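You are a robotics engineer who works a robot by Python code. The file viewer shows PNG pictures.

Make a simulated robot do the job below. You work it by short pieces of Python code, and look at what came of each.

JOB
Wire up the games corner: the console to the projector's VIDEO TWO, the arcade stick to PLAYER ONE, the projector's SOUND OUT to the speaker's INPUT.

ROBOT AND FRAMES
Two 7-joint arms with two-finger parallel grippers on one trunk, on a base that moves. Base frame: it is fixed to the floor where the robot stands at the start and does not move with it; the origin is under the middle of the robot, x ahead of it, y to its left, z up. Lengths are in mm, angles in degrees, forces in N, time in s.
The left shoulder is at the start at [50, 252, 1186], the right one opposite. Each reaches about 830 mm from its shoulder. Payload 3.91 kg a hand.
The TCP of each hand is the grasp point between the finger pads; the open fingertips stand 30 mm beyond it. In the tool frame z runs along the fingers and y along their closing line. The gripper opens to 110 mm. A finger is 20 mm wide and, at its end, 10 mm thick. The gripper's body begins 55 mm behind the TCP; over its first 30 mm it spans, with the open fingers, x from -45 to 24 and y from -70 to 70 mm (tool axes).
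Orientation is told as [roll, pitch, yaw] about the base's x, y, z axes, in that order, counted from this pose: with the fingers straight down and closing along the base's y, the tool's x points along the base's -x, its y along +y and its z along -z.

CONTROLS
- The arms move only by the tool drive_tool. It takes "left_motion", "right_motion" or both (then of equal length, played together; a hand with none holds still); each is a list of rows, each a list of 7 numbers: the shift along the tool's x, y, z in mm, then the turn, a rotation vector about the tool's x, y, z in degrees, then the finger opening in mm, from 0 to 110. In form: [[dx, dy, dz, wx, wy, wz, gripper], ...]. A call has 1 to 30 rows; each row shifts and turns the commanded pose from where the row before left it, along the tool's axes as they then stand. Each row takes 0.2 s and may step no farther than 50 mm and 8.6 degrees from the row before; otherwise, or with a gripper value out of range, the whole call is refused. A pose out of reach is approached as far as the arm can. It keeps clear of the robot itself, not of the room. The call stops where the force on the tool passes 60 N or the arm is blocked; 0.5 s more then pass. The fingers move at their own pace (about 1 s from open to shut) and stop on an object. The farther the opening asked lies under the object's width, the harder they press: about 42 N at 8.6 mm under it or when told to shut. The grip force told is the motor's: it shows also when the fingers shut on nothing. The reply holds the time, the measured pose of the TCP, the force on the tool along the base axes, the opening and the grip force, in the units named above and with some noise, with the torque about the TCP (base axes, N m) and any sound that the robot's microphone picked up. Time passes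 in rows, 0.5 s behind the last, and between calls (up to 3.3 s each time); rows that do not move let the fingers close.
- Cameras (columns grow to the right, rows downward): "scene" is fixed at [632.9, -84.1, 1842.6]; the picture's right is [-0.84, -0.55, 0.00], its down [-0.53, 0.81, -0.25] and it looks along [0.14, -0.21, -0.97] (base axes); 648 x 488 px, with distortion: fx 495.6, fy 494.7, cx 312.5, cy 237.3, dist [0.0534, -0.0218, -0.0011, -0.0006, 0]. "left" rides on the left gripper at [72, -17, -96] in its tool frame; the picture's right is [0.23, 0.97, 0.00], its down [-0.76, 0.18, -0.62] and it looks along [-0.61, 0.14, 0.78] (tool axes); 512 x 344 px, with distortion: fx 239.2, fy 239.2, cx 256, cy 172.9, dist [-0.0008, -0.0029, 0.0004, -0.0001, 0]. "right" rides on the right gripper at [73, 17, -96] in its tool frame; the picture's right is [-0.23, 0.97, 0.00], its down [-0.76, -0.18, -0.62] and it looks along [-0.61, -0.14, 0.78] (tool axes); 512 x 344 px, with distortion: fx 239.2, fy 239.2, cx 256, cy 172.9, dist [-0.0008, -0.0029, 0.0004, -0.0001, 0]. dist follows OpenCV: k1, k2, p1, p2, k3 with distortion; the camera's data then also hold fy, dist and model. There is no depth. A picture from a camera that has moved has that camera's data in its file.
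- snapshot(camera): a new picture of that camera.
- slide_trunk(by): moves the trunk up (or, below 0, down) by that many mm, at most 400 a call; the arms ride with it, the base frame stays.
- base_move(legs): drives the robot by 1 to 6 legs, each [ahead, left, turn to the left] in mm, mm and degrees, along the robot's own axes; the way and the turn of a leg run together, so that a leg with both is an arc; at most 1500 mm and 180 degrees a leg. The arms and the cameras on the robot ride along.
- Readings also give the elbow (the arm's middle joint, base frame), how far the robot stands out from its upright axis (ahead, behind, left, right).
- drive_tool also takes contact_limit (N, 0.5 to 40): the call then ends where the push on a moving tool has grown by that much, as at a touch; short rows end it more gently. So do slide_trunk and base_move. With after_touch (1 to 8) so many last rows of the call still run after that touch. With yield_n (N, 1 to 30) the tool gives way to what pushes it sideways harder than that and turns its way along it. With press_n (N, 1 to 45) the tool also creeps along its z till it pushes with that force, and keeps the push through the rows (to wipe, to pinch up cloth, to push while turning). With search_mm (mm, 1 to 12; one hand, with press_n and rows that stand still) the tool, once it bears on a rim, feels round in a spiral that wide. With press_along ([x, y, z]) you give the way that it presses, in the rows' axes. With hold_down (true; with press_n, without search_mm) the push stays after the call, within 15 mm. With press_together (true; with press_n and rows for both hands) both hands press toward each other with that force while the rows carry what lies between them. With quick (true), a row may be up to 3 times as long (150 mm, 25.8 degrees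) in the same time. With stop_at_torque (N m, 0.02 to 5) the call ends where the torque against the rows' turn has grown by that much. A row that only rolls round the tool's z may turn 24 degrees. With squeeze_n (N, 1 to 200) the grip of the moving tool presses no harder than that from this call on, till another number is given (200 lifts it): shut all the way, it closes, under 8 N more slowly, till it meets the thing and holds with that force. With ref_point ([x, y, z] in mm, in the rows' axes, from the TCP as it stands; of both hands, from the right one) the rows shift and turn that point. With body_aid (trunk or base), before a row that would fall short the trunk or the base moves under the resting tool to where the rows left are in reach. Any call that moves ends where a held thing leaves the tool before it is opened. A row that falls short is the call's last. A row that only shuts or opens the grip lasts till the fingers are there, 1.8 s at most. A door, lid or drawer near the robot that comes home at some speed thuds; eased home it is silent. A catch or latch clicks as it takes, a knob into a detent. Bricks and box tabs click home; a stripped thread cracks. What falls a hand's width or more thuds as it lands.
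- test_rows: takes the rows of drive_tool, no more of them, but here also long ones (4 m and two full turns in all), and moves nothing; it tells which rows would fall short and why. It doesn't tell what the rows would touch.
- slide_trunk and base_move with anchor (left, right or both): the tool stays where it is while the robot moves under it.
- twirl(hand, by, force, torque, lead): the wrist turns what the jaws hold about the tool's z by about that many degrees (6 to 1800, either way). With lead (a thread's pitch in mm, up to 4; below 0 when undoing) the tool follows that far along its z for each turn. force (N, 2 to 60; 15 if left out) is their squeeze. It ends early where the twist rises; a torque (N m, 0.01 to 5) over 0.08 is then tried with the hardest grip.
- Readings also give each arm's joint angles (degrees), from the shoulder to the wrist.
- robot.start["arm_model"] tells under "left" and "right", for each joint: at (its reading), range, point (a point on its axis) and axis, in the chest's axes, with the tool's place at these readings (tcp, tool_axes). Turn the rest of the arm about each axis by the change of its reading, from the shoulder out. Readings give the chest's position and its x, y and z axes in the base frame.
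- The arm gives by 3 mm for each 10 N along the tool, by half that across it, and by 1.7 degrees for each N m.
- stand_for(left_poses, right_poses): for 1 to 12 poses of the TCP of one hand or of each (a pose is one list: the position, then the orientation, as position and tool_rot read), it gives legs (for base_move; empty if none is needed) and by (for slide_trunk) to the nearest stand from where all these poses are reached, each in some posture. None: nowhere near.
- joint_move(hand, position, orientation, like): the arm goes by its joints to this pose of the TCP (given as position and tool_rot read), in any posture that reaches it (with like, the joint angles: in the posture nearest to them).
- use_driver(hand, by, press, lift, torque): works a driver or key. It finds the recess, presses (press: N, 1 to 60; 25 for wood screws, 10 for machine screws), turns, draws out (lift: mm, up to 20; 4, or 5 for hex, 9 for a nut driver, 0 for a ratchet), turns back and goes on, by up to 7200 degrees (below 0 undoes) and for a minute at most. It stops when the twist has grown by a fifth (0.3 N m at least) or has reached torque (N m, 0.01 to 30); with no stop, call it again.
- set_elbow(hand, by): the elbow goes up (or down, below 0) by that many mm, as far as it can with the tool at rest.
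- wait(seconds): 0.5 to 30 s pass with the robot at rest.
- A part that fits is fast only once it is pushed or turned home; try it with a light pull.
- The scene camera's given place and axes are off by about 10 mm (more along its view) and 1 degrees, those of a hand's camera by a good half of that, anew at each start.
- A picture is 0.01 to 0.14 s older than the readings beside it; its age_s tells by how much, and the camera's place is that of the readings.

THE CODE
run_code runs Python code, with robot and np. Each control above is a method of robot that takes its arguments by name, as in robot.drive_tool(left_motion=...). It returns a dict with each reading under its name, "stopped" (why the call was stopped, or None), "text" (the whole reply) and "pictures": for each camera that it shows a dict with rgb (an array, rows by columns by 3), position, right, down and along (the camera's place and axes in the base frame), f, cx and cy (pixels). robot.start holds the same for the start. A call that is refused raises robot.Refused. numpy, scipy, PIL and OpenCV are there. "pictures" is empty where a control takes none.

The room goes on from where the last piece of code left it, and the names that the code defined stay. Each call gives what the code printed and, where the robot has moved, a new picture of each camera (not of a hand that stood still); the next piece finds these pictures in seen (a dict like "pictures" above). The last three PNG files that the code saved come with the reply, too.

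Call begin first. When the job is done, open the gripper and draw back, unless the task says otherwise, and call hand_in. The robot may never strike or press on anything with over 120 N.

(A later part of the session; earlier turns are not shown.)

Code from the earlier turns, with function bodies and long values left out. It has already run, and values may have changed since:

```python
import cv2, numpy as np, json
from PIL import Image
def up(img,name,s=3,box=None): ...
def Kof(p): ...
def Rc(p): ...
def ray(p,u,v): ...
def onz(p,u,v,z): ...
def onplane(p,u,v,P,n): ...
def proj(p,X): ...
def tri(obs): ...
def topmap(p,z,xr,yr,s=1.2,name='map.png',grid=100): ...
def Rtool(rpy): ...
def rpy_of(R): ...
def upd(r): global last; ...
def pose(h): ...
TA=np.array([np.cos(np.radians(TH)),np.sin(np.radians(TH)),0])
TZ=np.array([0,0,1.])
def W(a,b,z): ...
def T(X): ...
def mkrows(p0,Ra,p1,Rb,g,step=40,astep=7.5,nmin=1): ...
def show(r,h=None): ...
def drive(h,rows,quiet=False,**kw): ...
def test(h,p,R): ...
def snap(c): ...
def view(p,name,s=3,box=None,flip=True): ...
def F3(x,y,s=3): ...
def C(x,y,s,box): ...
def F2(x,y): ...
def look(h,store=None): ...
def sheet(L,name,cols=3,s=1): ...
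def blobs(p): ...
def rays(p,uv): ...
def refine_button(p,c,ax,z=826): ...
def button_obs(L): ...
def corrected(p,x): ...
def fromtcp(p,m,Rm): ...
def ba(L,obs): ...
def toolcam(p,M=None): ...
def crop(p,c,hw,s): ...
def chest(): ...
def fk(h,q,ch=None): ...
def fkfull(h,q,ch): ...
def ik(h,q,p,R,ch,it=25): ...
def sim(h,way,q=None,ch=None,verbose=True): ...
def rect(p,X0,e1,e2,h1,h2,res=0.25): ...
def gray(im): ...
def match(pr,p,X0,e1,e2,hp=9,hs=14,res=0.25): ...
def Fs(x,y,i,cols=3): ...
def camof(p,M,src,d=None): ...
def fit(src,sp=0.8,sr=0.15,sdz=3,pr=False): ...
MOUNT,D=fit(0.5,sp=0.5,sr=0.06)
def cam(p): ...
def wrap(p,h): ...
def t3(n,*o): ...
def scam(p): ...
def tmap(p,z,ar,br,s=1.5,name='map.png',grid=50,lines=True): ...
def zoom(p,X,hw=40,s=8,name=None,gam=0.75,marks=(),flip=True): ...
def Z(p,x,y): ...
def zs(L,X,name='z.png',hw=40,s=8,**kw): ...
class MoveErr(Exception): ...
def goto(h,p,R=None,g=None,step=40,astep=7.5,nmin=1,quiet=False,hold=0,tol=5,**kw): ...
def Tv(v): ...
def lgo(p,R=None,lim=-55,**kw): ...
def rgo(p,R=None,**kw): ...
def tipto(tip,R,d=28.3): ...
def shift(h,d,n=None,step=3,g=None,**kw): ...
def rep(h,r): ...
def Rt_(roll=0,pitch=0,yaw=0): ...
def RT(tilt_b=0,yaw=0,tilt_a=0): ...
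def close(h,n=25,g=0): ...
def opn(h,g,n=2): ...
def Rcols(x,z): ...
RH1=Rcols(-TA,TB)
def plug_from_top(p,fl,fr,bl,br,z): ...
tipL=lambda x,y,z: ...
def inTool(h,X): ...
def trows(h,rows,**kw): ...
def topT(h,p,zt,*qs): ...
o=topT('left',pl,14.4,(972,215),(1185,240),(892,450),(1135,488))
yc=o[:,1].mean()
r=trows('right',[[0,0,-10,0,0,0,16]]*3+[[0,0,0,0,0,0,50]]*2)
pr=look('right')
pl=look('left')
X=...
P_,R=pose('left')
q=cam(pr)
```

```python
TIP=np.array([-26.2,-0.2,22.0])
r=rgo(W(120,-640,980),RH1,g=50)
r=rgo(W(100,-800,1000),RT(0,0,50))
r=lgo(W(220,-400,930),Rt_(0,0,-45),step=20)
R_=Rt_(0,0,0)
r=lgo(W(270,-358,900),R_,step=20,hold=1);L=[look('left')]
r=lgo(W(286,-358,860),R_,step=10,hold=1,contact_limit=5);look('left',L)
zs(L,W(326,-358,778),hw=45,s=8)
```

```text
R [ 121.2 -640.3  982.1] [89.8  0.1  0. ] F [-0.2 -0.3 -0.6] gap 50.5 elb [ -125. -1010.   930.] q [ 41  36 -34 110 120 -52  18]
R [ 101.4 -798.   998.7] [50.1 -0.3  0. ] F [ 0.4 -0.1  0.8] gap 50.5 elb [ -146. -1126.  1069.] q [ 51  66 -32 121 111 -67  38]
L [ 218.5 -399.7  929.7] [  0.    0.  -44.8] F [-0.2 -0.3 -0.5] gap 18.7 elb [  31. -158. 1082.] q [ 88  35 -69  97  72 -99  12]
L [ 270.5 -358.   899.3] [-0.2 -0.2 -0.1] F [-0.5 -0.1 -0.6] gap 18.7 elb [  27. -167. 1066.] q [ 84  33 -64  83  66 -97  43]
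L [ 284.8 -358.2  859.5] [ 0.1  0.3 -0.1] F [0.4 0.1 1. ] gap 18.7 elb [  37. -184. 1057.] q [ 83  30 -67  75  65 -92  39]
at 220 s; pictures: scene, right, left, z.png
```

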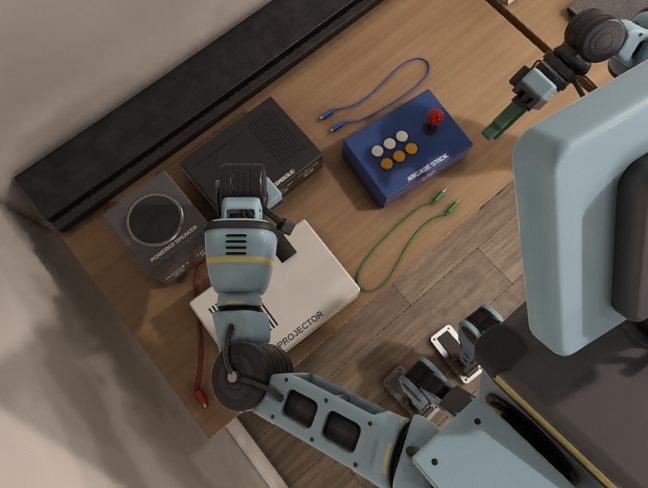

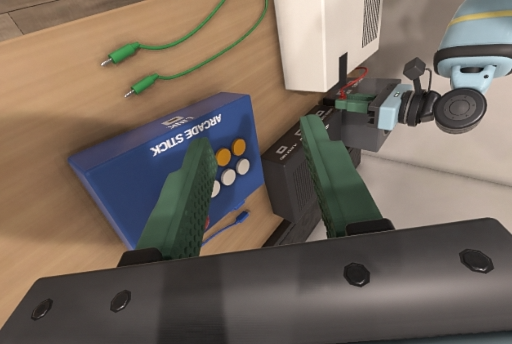

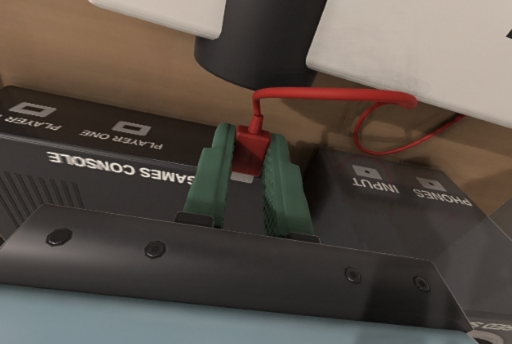

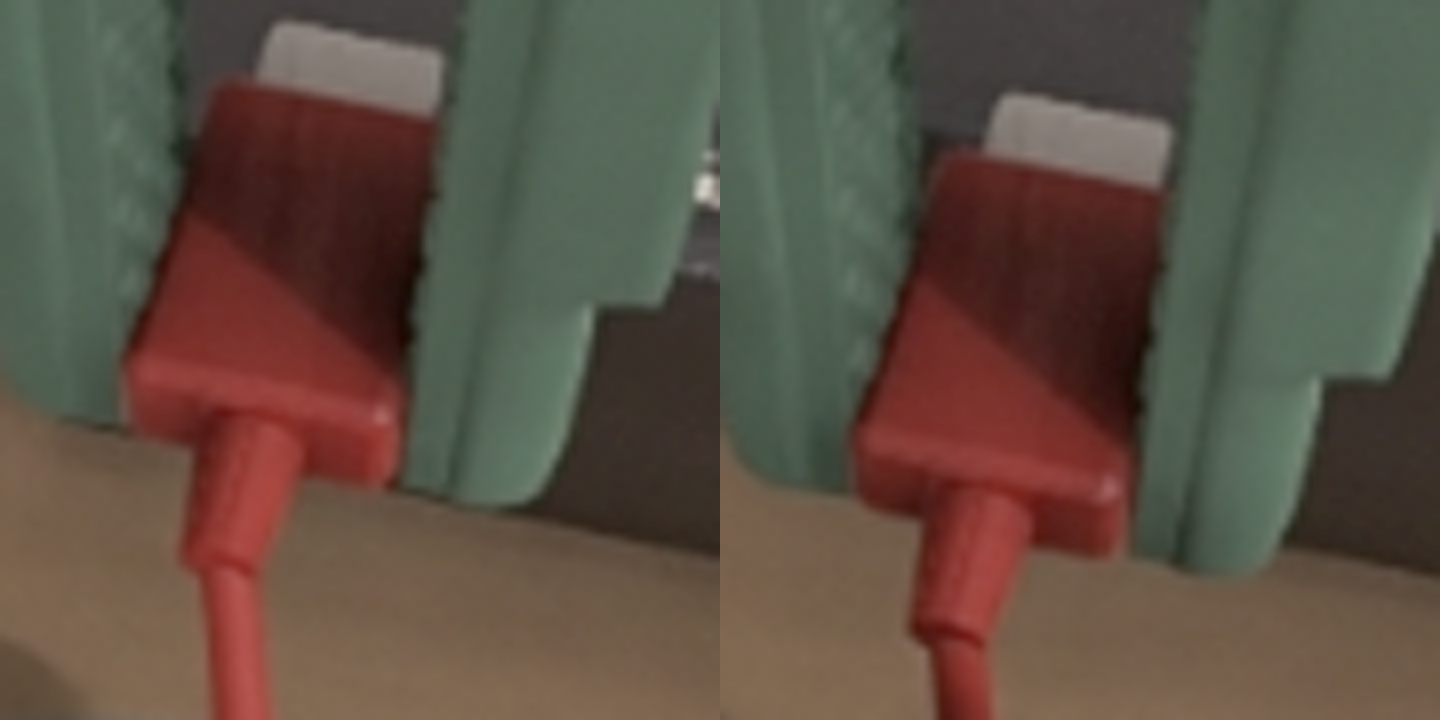

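```python
L=[]
r=lgo(W(284,-405,850),R_,step=15,hold=1,contact_limit=5);look('left',L)
r=lgo(W(284,-405,805),R_,step=10,hold=1,contact_limit=5);look('left',L)
r=lgo(W(284,-358,800),R_,step=10,hold=1,contact_limit=5);look('left',L)
zs(L,W(326,-358,778),hw=32,s=8,name='a.png',gam=0.6);
def facerect(p,X,hw=22,hh=14,res=0.1,n=None,gam=0.6):
    n=TA if n is None else n
    e1=np.cross(n,TZ);im=rect(cam(p),X,e1,-TZ,hw,hh,res);im=np.clip((im/255.)**gam*255,0,255).astype(np.uint8)
    h,w=im.shape[:2];cv2.drawMarker(im,(w//2,h//2),(0,255,255),cv2.MARKER_CROSS,16,1);return im
Image.fromarray(np.vstack([np.hstack([facerect(p,W(326,b,778)) for p in L]) for b in (-358,-453,-529)])).save('b.png')
```

```text
L [ 285.4 -403.8  851.5] [-0.3 -0.1  0.4] F [-1.1 -0.3  0. ] gap 18.7 elb [  42. -215. 1048.] q [ 83  24 -67  73  63 -91  43]
L [ 283.9 -405.5  803. ] [ 0.2 -0.2  0. ] F [ 0.1  0.7 -1. ] gap 18.7 elb [  35. -222. 1029.] q [ 80  22 -68  68  60 -86  41]
L [ 283.4 -358.6  801.9] [ 0.3  0.  -0.1] F [ 0.4 -0.9  0.6] gap 18.7 elb [  27. -194. 1034.] q [ 79  27 -68  69  62 -85  37]
at 227 s; pictures: scene, left, a.png, b.png
```

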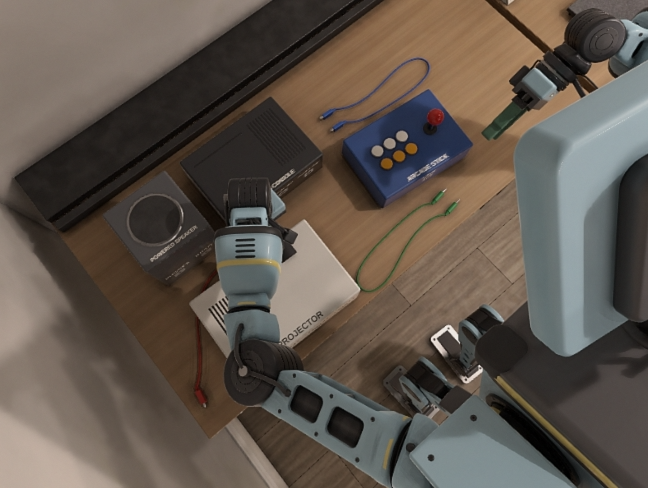

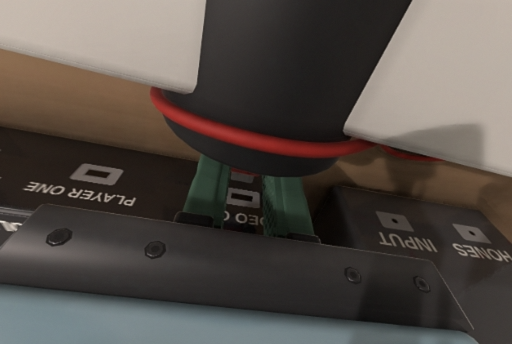

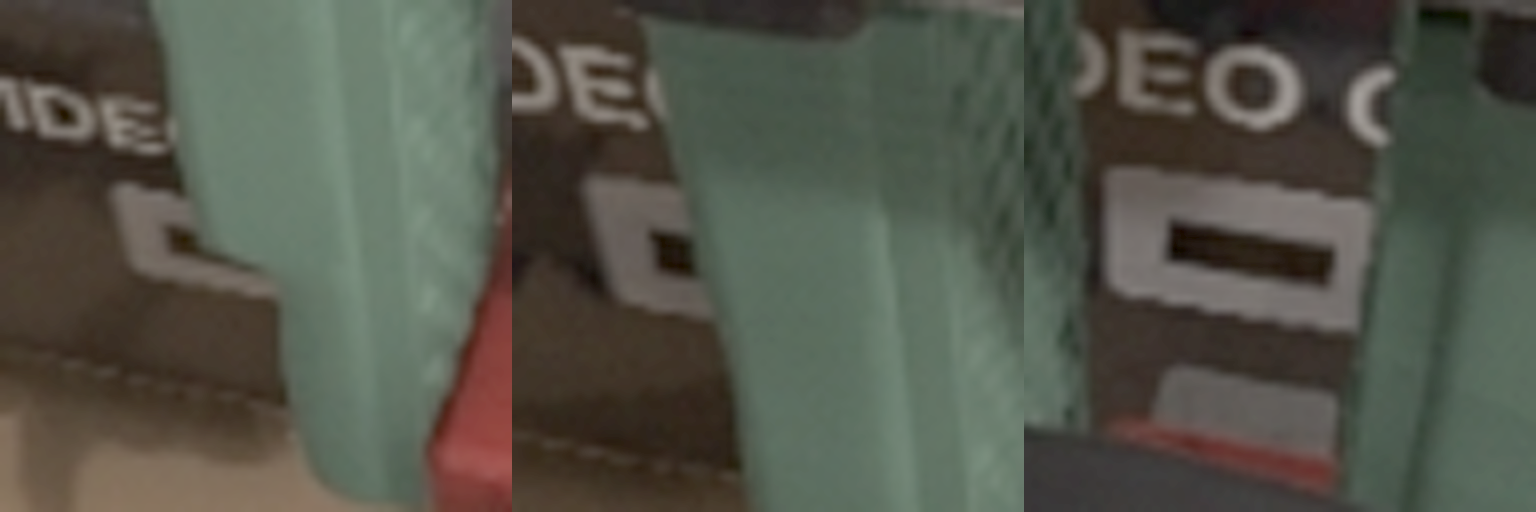

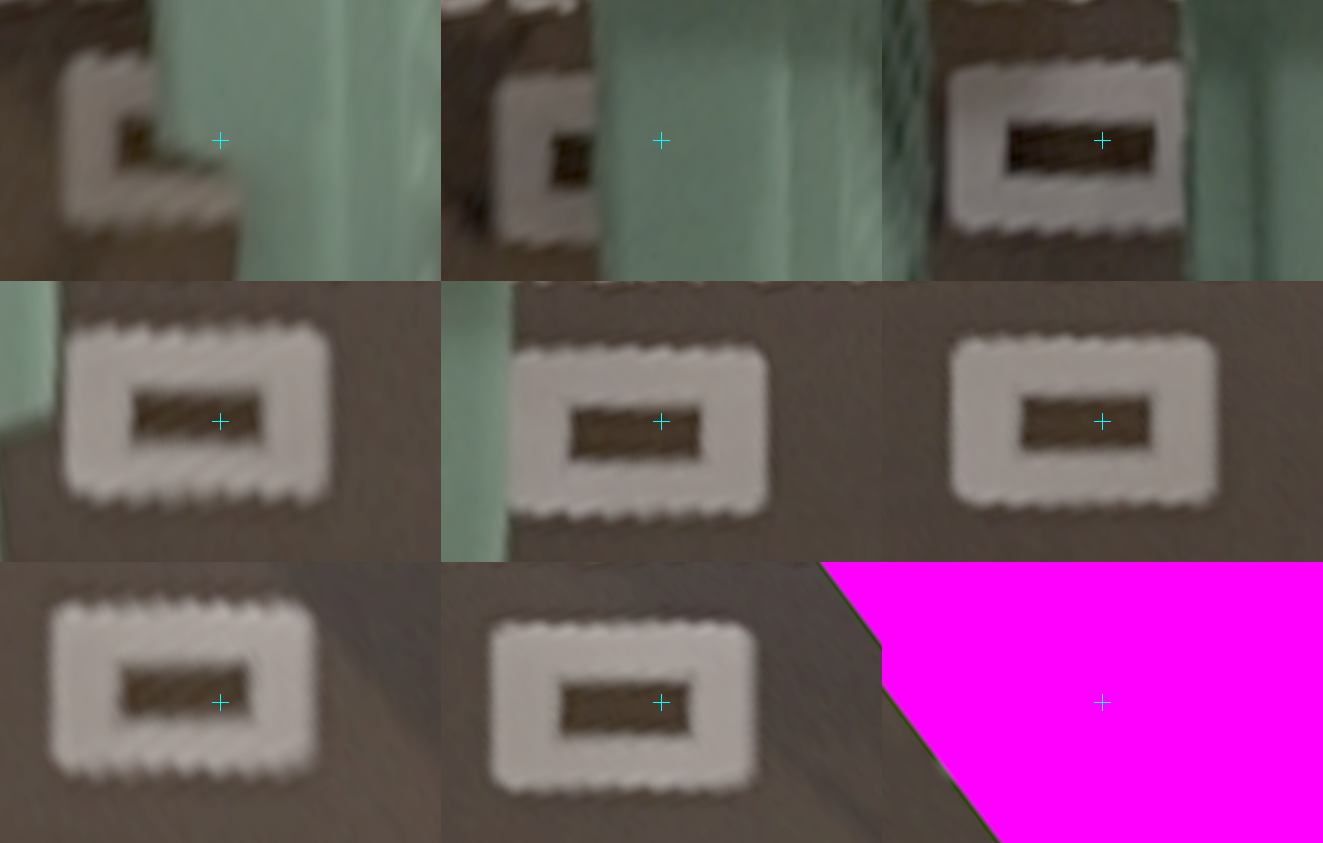

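```python
p=L[2]
def toolpt(p,x,y,zt): 
    q=toolcam(p);_,u,v=Z(p,x,y);return onz(q,u,v,zt)
def camtool(p):
    q=cam(p);M=MOUNT[p['hand']];Rt=Rc(q)@M[1].T;return q['position']-Rt@M[0],Rt
def seenInTool(p,X): t,Rt=camtool(p);return Rt.T@(np.array(X)-t)
print('tip edge',toolpt(p,1168,366,21.5),toolpt(p,1340,398,21.5))
Xs=onplane(*Z(p,1250,252),W(326,0,0),TA);print(T(Xs),seenInTool(p,Xs))
d=seenInTool(p,Xs)-TIP;print(d)
r=trows('left',[[(d[0]+4)/4,d[1]/4,d[2]/4,0,0,0,0]]*4+[[0]*7],contact_limit=3)
p=look('left');zoom(p,tipL(*TIP),28,14,'a.png',gam=0.6,marks=[tipL(*TIP)]);
```

```text
tip edge [-25.42   7.03  21.5 ] [-25.25  -7.29  21.5 ]
[ 326.   -355.87  777.43] [-42.55   3.33  24.41]
[-16.35   3.53   2.41]
L [ 296.9 -354.3  800. ] [ 0.3  0.  -0.1] F [-0.3  0.7 -0.1] M [-0.02 -0.01  0.01] gap 18.7 41.7
at 228 s; pictures: scene, left, a.png
```

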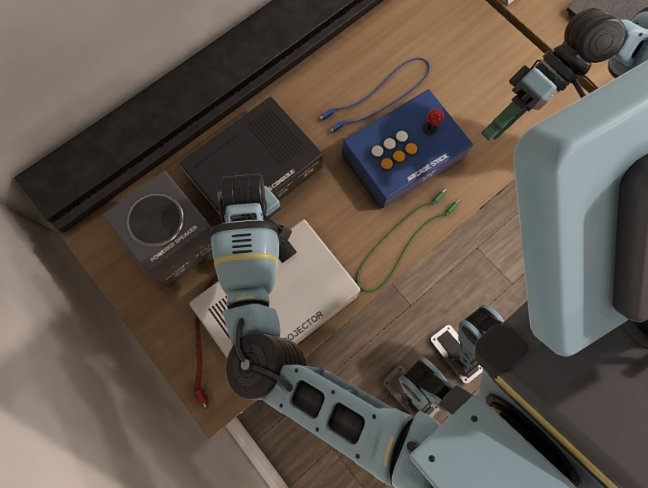

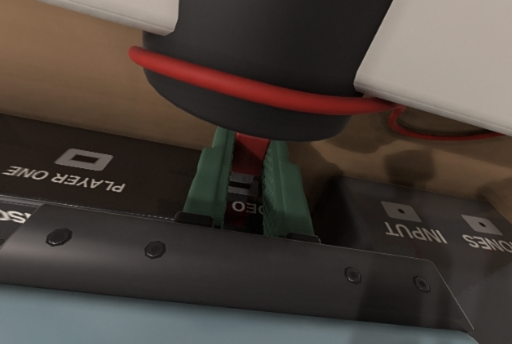

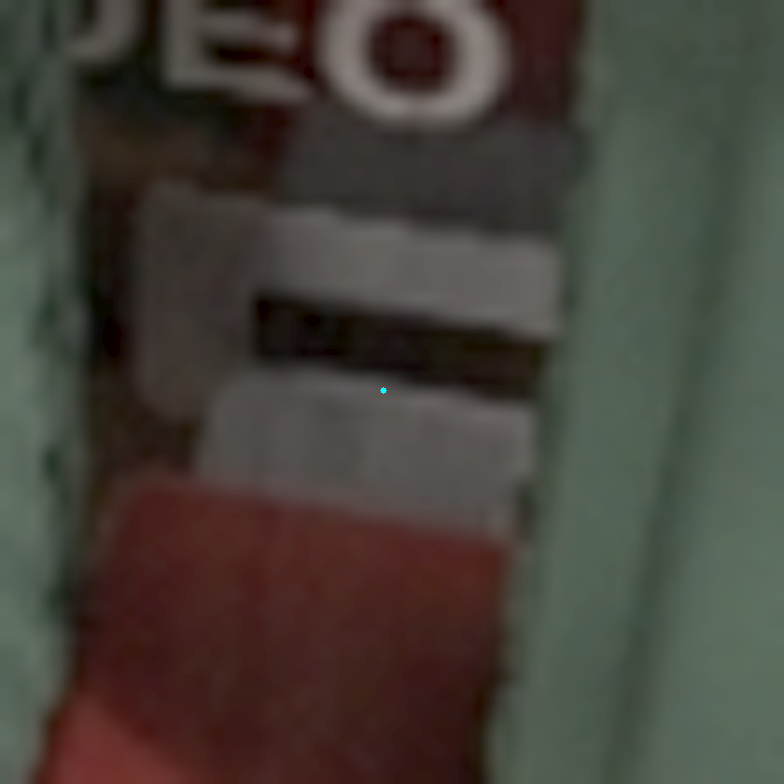

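```python
e=seenInTool(p,onplane(*Z(p,254,325),W(326,0,0),TA));print('slot left edge',e,'blade left',toolpt(p,203,445,20.2))
dy=e[1]-7.4-TIP[1];print(dy)
r=trows('left',[[0,dy,0,0,0,0,0],[0]*7])
r=trows('left',[[-1,0,0,0,0,0,0]]*14,contact_limit=4)
p=look('left');zoom(p,tipL(*TIP),28,14,'a.png',gam=0.6,marks=[tipL(*TIP)]);
```

```text
slot left edge [-29.61   6.49  22.43] blade left [-19.96   6.85  20.2 ]
-0.7132164018169356
L [ 296.9 -354.2  800. ] [ 0.3  0.  -0.1] F [-0.3 -0.8 -0.2] M [ 0.01  0.01 -0.02] gap 18.7 41.5
L [ 302.7 -355.1  799.9] [ 0.3  0.  -0.1] F [ 0.2 -0.1  0.5] M [ 0.02  0.03 -0.01] gap 18.6 42.5 stopped in row 9 (left hand): the force on the tool changed by as much as was asked; the commanded pose now lies on the row's line, as far along as the tool got
at 231 s; pictures: scene, left, a.png
```

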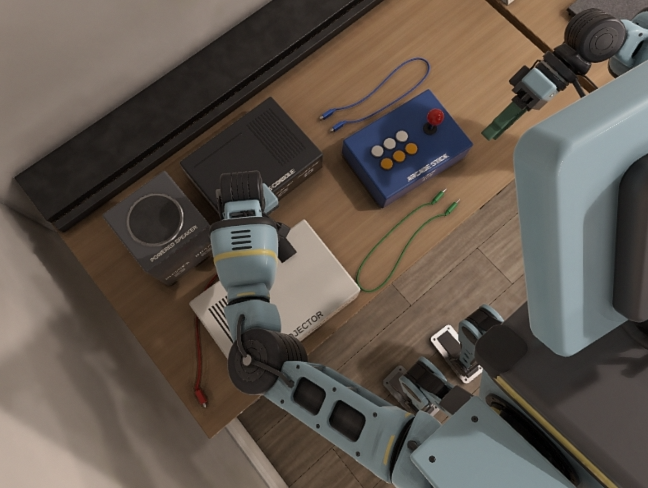

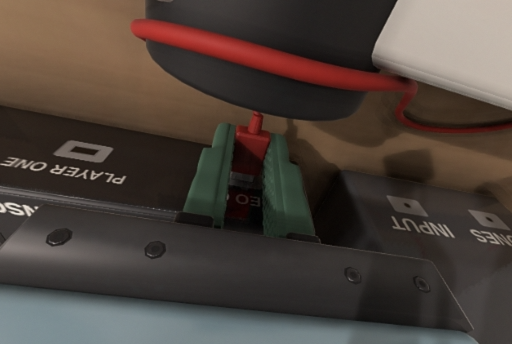

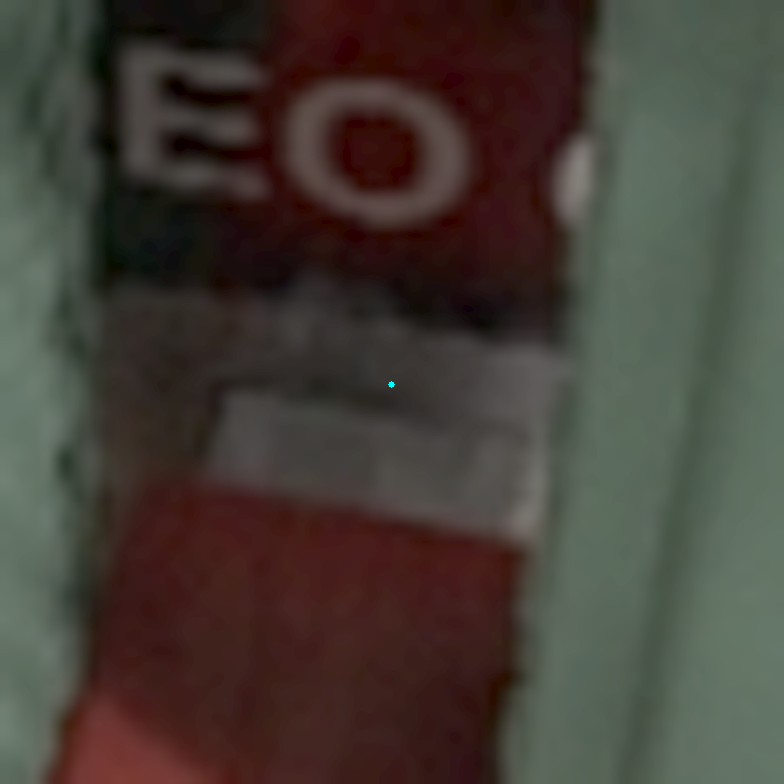

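```python
def force(h,r): return Tv(r.get(h+'_mean force',r[h+'_contact_force']))
def creep(h,d,n,fmax=14):
    for i in range(n):
        r=shift(h,d,n=1,hold=2)
        if np.linalg.norm(force(h,r))>fmax: break
    return r
r=creep('left',(1,0,0),10,13)
p=look('left');zoom(p,tipL(*TIP),28,14,'a.png',gam=0.6,marks=[tipL(*TIP)]);
```

```text
L [ 302.7 -355.   799.8] [ 0.1  0.1 -0.2] F [-1.9 -0.7  2.8] M [-0.02 -0.02  0.  ] gap 18.6 42.0
L [ 302.8 -355.1  799.9] [ 0.3  0.3 -0.2] F [-3.8 -0.5  2.9] M [-0.05  0.05  0.04] gap 18.6 41.8
L [ 303.2 -354.9  799.9] [ 0.1  0.4 -0.2] F [-4.9 -0.7  2.8] M [-0.02  0.04  0.  ] gap 18.6 42.5
L [ 302.  -354.2  800.1] [ 0.2  0.3 -0.2] F [-6.7 -0.3  3.8] M [0.   0.05 0.  ] gap 18.6 42.1
L [ 303.9 -356.1  799.1] [ 0.2  0.4 -0.2] F [-8.  -0.5  4.1] M [ 0.    0.06 -0.02] gap 18.6 42.0
L [ 304.2 -356.1  799.1] [ 0.3  0.4 -0.2] F [-9.5 -0.3  4.1] M [0.04 0.12 0.  ] gap 18.6 41.6
L [ 304.4 -355.3  799.8] [ 0.2  0.6 -0.1] F [-9.9 -1.   4.2] M [-0.02  0.15 -0.02] gap 18.6 41.9
L [ 305.  -355.3  799.8] [ 0.3  0.7 -0.1] F [-11.9   0.    4.2] M [0.02 0.18 0.04] gap 18.6 41.6
L [ 308.4 -354.4  799.9] [ 0.2  0.5 -0.1] F [-9.7 -0.3  3.3] M [0.01 0.12 0.05] gap 18.6 41.8
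L [ 308.4 -355.2  799.3] [ 0.3  0.7 -0.2] F [-9.2 -0.2  3.9] M [0.02 0.16 0.04] gap 18.6 42.0 heard: snap
at 238 s; pictures: scene, left, a.png
```

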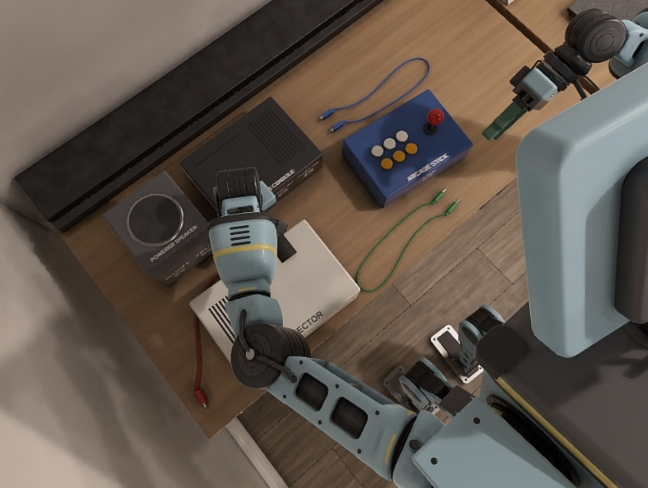

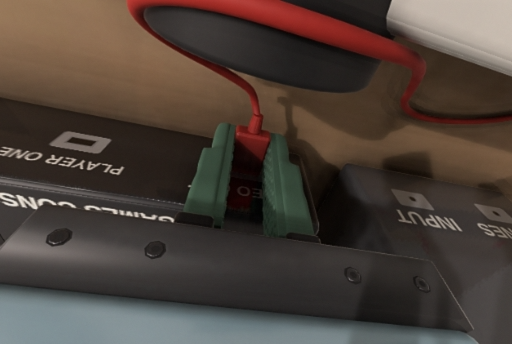

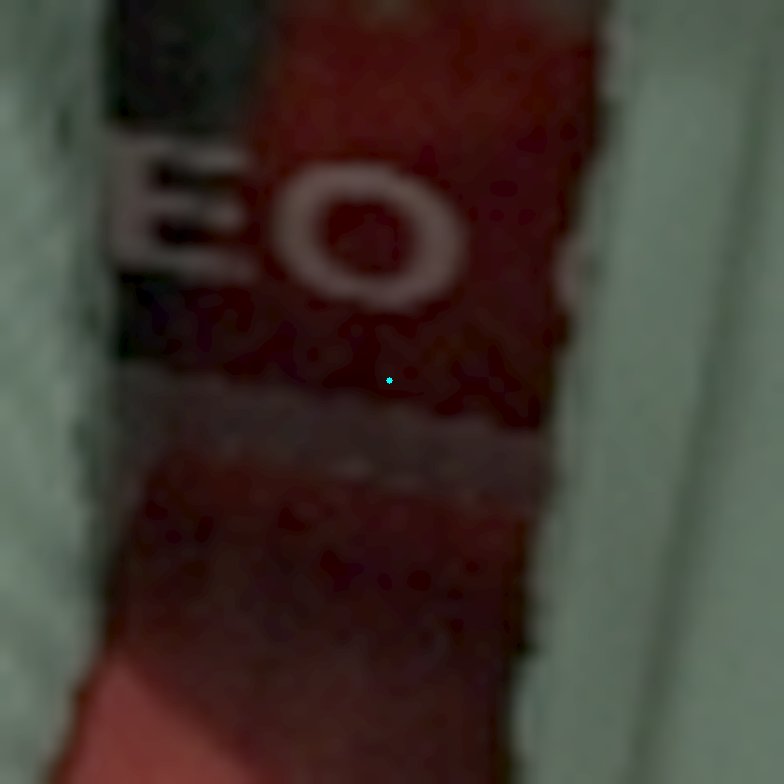

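```python
r=shift('left',(0,0,1.2),n=1,hold=2)
r=creep('left',(0.8,0,0),6,12.8)
p=look('left');zoom(p,tipL(*TIP),28,14,'a.png',gam=0.5,marks=[tipL(*TIP)]);
Image.fromarray(facerect(p,W(326,-451,778))).save('b.png')
```

```text
L [ 308.5 -355.3  799.4] [ 0.4  0.8 -0.2] F [-8.8  0.2  1.8] M [0.05 0.15 0.05] gap 18.6 41.9
L [ 310.2 -355.5  799.9] [ 0.2  0.7 -0.2] F [-9.4 -0.7  1.6] M [-0.05  0.2   0.01] gap 18.6 41.7
L [ 310.5 -355.5  799.9] [ 0.2  0.7 -0.2] F [-9.6 -0.1  1.7] M [-0.02  0.17  0.04] gap 18.6 41.8
L [ 310.5 -355.6  799.9] [ 0.3  0.9 -0.2] F [-12.3   0.8   2.3] M [0.   0.2  0.08] gap 18.6 42.1
L [ 310.5 -355.6  799.9] [ 0.3  0.9 -0.2] F [-12.4   0.7   2.4] M [0.04 0.22 0.07] gap 18.6 42.2
L [ 310.6 -355.6  800. ] [0.3 1.  0.1] F [-15.9   0.3   3.3] M [0.01 0.25 0.11] gap 18.6 41.5
at 242 s; pictures: scene, a.png, b.png
```

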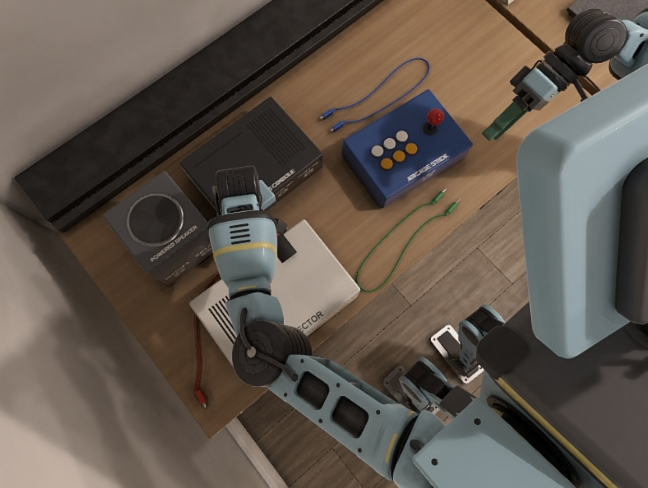

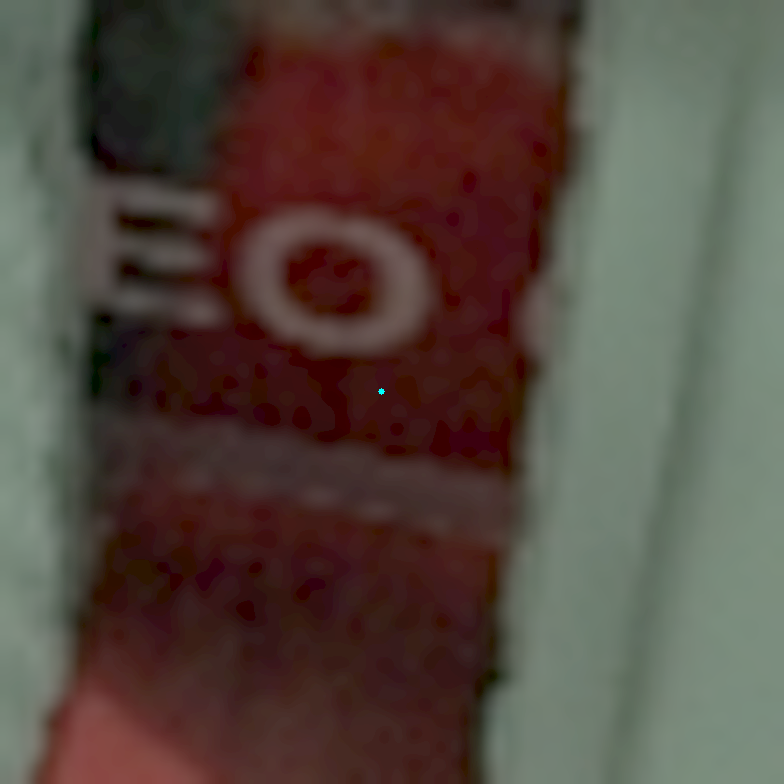

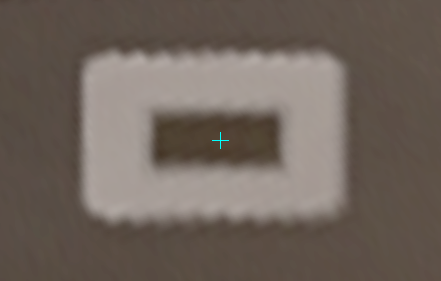

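```python
def unload(h,n=4,tol=1.8,k=3.6):
    r=shift(h,(0,0,0),n=1,hold=2)
    for i in range(n):
        F=force(h,r)
        if np.linalg.norm(F)<tol: break
        r=shift(h,F/np.array([k,5,5]),n=2,hold=2)
    return r
r=unload('left')
r=opn('left',32,3)
r=shift('left',(0,0,50),step=8,contact_limit=5)
r=lgo(W(300,-385,900),R_,g=90,step=15,hold=1)
p=look('left');view(p,'a.png',2);zoom(p,W(315,-355,778),40,8,'b.png',gam=0.6);
```

```text
L [ 310.6 -355.6  800. ] [0.3 1.  0.1] F [-15.8   0.4   3.2] M [-0.    0.24  0.08] gap 18.6 41.9
L [ 310.5 -355.6  799.9] [0.4 0.5 0. ] F [-5.1  0.2 -0.3] M [0.   0.14 0.04] gap 18.6 41.8
L [ 310.4 -355.7  799.8] [0.3 0.3 0. ] F [-1.5  0.7  0.1] M [0.07 0.11 0.04] gap 18.6 42.3
L [ 309.3 -354.8  799.8] [ 0.3  0.3 -0.1] F [-0.5  0.2 -0.6] M [-0.   -0.02  0.03] gap 31.6 0.1
L [ 310.3 -354.7  850. ] [0.3 0.3 0. ] F [-0.3  0.1 -0.4] M [-0.02 -0.01 -0.01] gap 31.6 0.0
L [ 300.  -384.7  899.4] [ 0.  -0.2  0.2] F [-0.8  0.3  0.3] gap 89.7 elb [  44. -207. 1070.] q [ 86  25 -64  72  64 -96  40]
at 249 s; pictures: scene, left, a.png, b.png
```

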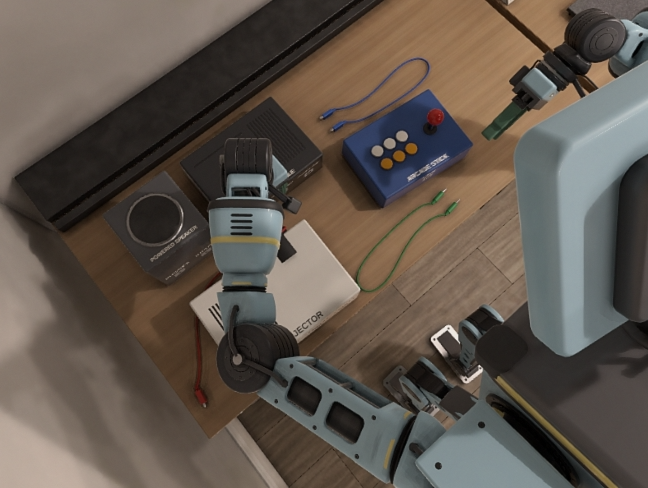

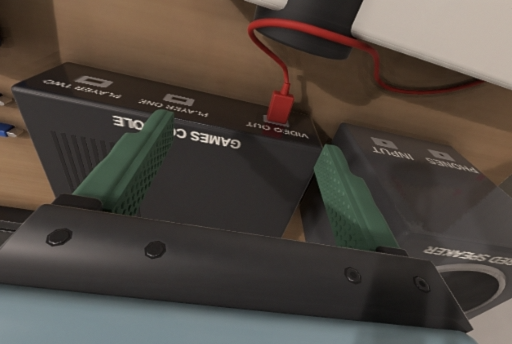

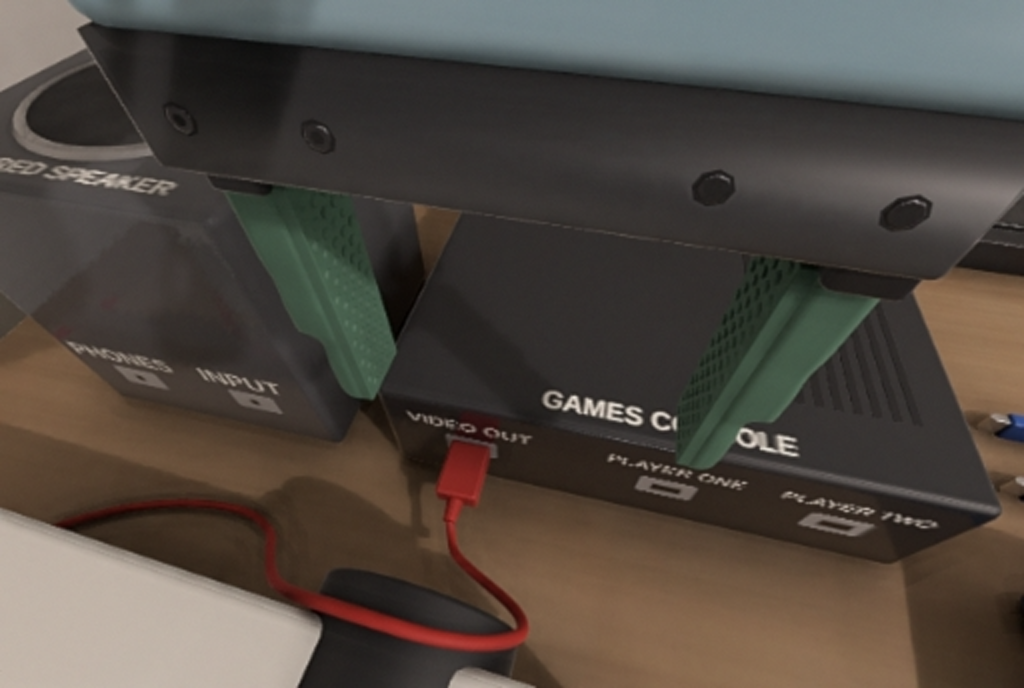

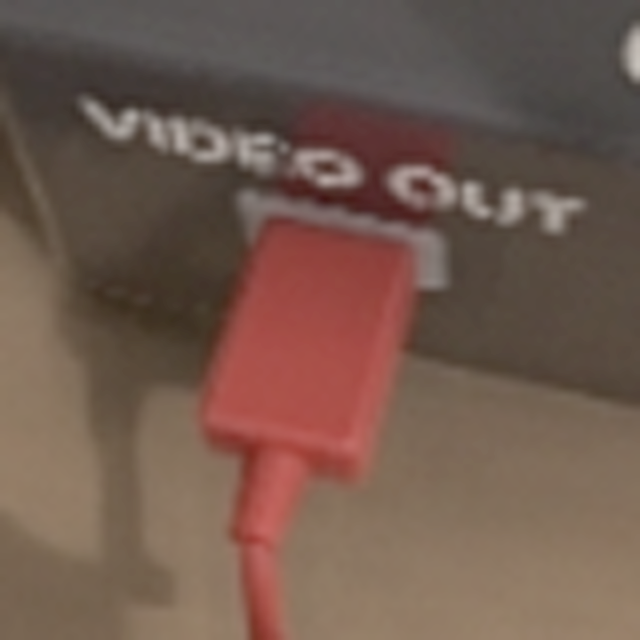

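```python
r=lgo(W(180,-300,920),Rt_(0,-5,0),g=30)
r=upd(robot.base_move(legs=[[-30,-70,0]]));print(T(list(r['robot x, y, heading'][:2])+[0]),T(r['left_elbow']),T(r['left_position']),T(r['right_position']))
r=lgo(W(130,-180,910),Rt_(0,-5,0))
r=upd(robot.set_elbow(hand='left',by=-30));print(T(r['left_elbow']))
r=lgo(W(100,-70,880),Rt_(0,0,0),g=70)
r=lgo(W(100,-65,830),Rt_(0,0,0),hold=1,step=20)
p=look('left');view(p,'a.png',2);zoom(p,W(90,-55,752),45,8,'b.png',gam=0.6);
```

```text
L [ 179.3 -298.4  920.6] [ 0.  -4.8 -0.4] F [-0.7 -0.4 -0.2] gap 29.9 elb [ -47.  -77. 1074.] q [ 77  52 -60 111  68 -96  51]
[-323.15 -646.29    0.  ] [ -77.18 -147.72 1072.6 ] [ 149.15 -370.21  922.1 ] [  69.15 -868.56  997.3 ]
L [ 131.2 -177.8  909. ] [-0.1 -4.8  0. ] F [-0.2  0.4 -0.6] gap 29.9 elb [-178.  -80. 1124.] q [ 68  74 -54 101  76 -82  24]
[-181.04  -84.89 1094.3 ]
L [ 99.7 -71.7 879.3] [ 0.1 -0.2  0. ] F [ 0.2 -0.4 -0.1] gap 69.9 elb [-207.  -74. 1120.] q [ 50  77 -37  87  79 -82   5]
L [100.9 -64.3 830.2] [-0.3  0.3  0. ] F [-0.4  0.1  0.9] gap 69.9 elb [-200.  -82. 1092.] q [ 48  73 -39  81  76 -77   2]
at 257 s; pictures: scene, right, left, a.png, b.png
```

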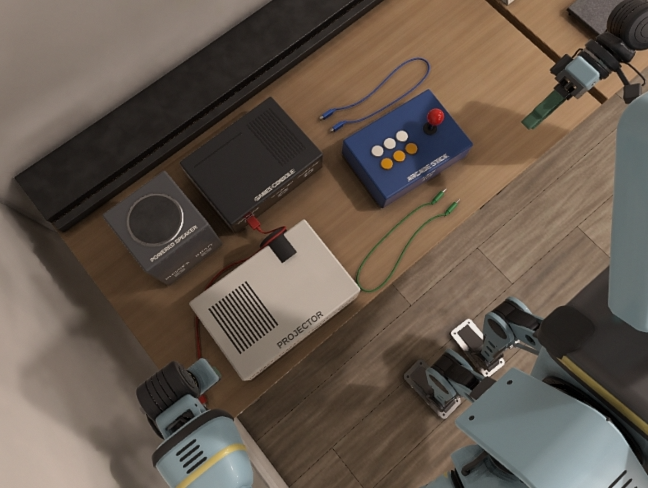

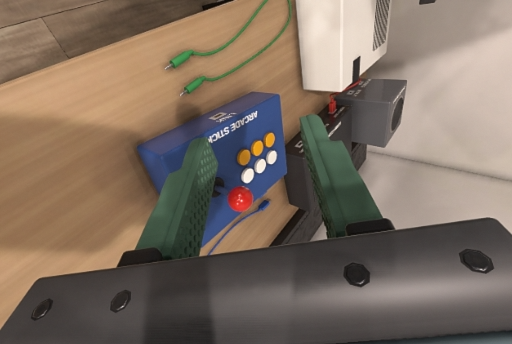

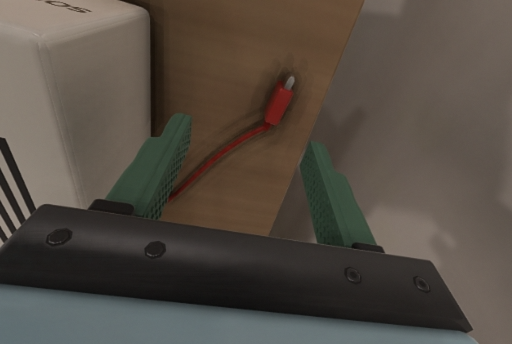

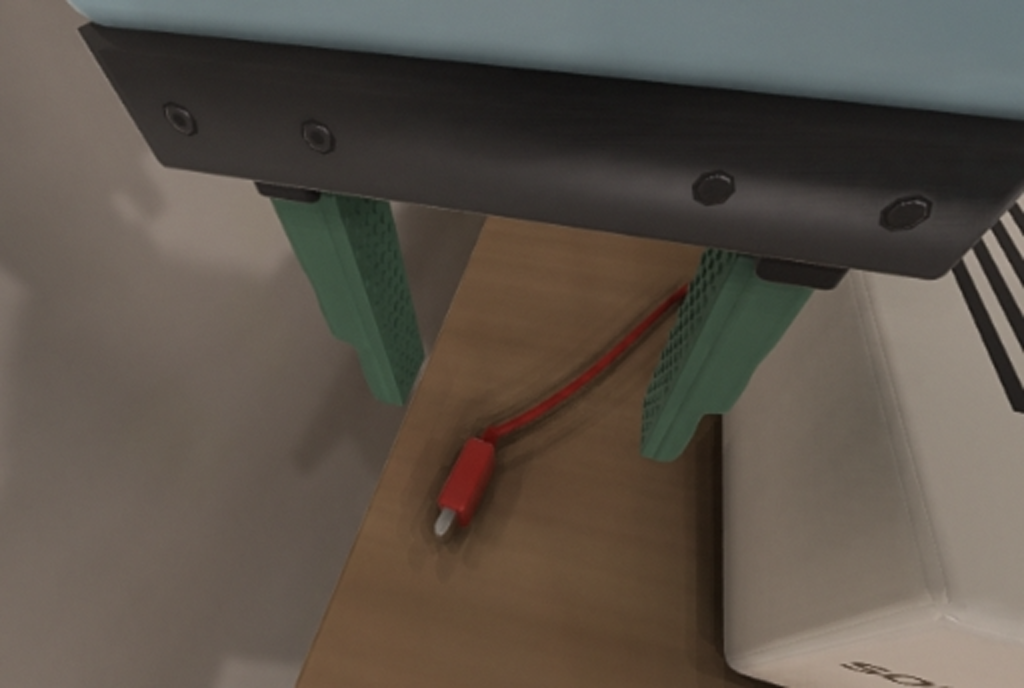

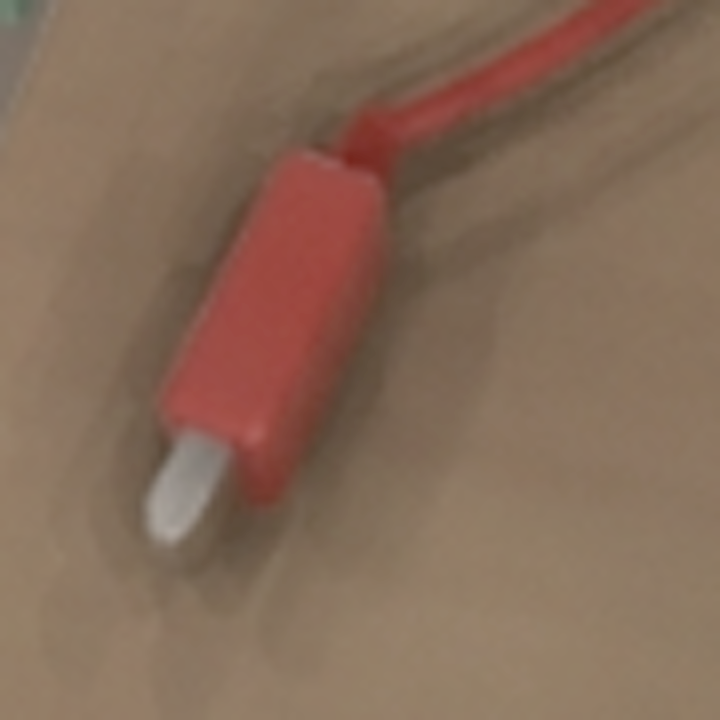

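```python
f,d,yaw=plug_from_top(p,(160,410),(258,440),(288,148),(385,177),760.8)
Rg=Rt_(0,0,(yaw%360)-180);c=f-d*15.5
r=lgo(tipto([c[0],c[1],775],Rg),Rg,g=26,step=15)
r=lgo(tipto([c[0],c[1],745.5],Rg),Rg,step=6,contact_limit=5)
r=close('left',25)
r=shift('left',(0,0,40),step=10)
p=look('left');zoom(p,tipL(0,0,25),50,7,'b.png')
r=lgo(W(105,-70,915),Rg,step=20)
r=lgo(W(130,-200,920),Rt_(0,0,40),step=20)
r=lgo(W(140,-320,930),Rt_(0,0,90),step=20)
p=look('left');view(p,'a.png',2)
```

```text
front [ 77.4 -45.1 760.8] back [104.3 -49.2 760.8] len 27.2 w 9.1 9.9 yaw 171.2
L [ 92.1 -46.8 802.6] [-0.1 -0.1 -8.7] F [ 0.4  0.2 -0.5] gap 25.9 elb [-199.  -85. 1084.] q [ 46  72 -40  77  77 -73 -10]
L [ 92.1 -48.  774.3] [-0.1 -0.1 -8.7] F [-0.7  0.2 -0.5] gap 25.9 elb [-192.  -93. 1071.] q [ 45  69 -40  73  75 -71 -11]
L [ 92.  -48.1 773.8] [-0.1 -0.1 -8.7] F [ 0.2  0.1 -0.3] M [ 0.01 -0.03  0.  ] gap 9.9 23.9
L [ 92.5 -48.6 814.5] [-0.1 -0.1 -8.7] F [ 0.5 -0.8 -0.5] M [-0.03  0.04  0.  ] gap 9.9 24.0
L [103.5 -70.5 914.9] [ 0.4 -0.1 -9. ] F [-0.2  0.1  0.2] gap 9.9 elb [-202.  -73. 1123.] q [ 53  77 -34  88  79 -87  -4]
L [ 131.1 -199.5  920.8] [ 0.2 -0.1 39.9] F [-0.3  1.5 -0.6] gap 9.9 elb [-156. -100. 1076.] q [ 58  65 -35 101  71 -98  64]
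L [ 141.4 -320.7  928.9] [ 0.1  0.3 90.1] F [0.3 0.7 0.2] gap 9.9 elb [-102. -140. 1055.] q [  68   53  -45  108   69 -104  132]
at 267 s; pictures: scene, left, b.png, a.png
```

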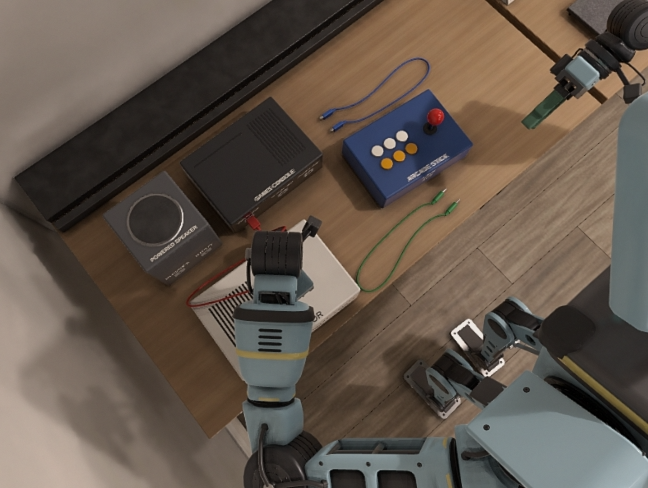

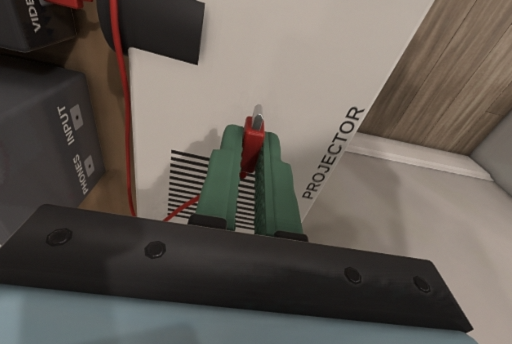

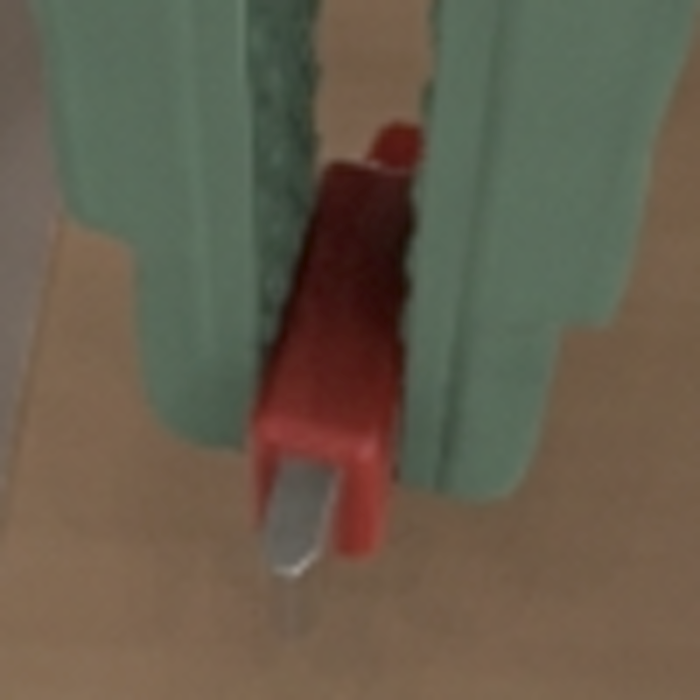

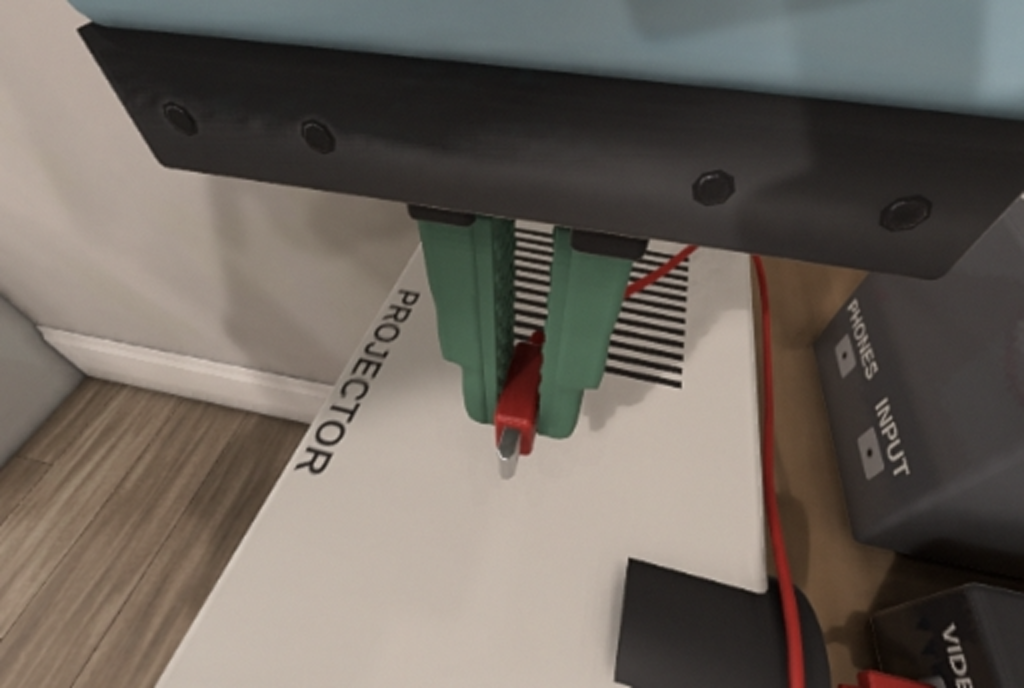

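```python
r=shift('left',(20,0,55),step=6,contact_limit=2.5)
r=shift('left',(0,-70,0),step=6,contact_limit=2.5)
p=look('left');view(p,'a.png',2)
```

```text
L [ 160.4 -320.5  984.1] [ 0.1  0.3 90. ] F [0.5 0.7 0. ] M [-0.01  0.04  0.  ] gap 9.9 24.1
L [ 160.7 -388.2  983.7] [ 0.1  0.3 90. ] F [ 0.6 -0.5 -0.6] M [-0.02  0.04 -0.01] gap 9.9 24.4
at 273 s; pictures: scene, left, a.png
```

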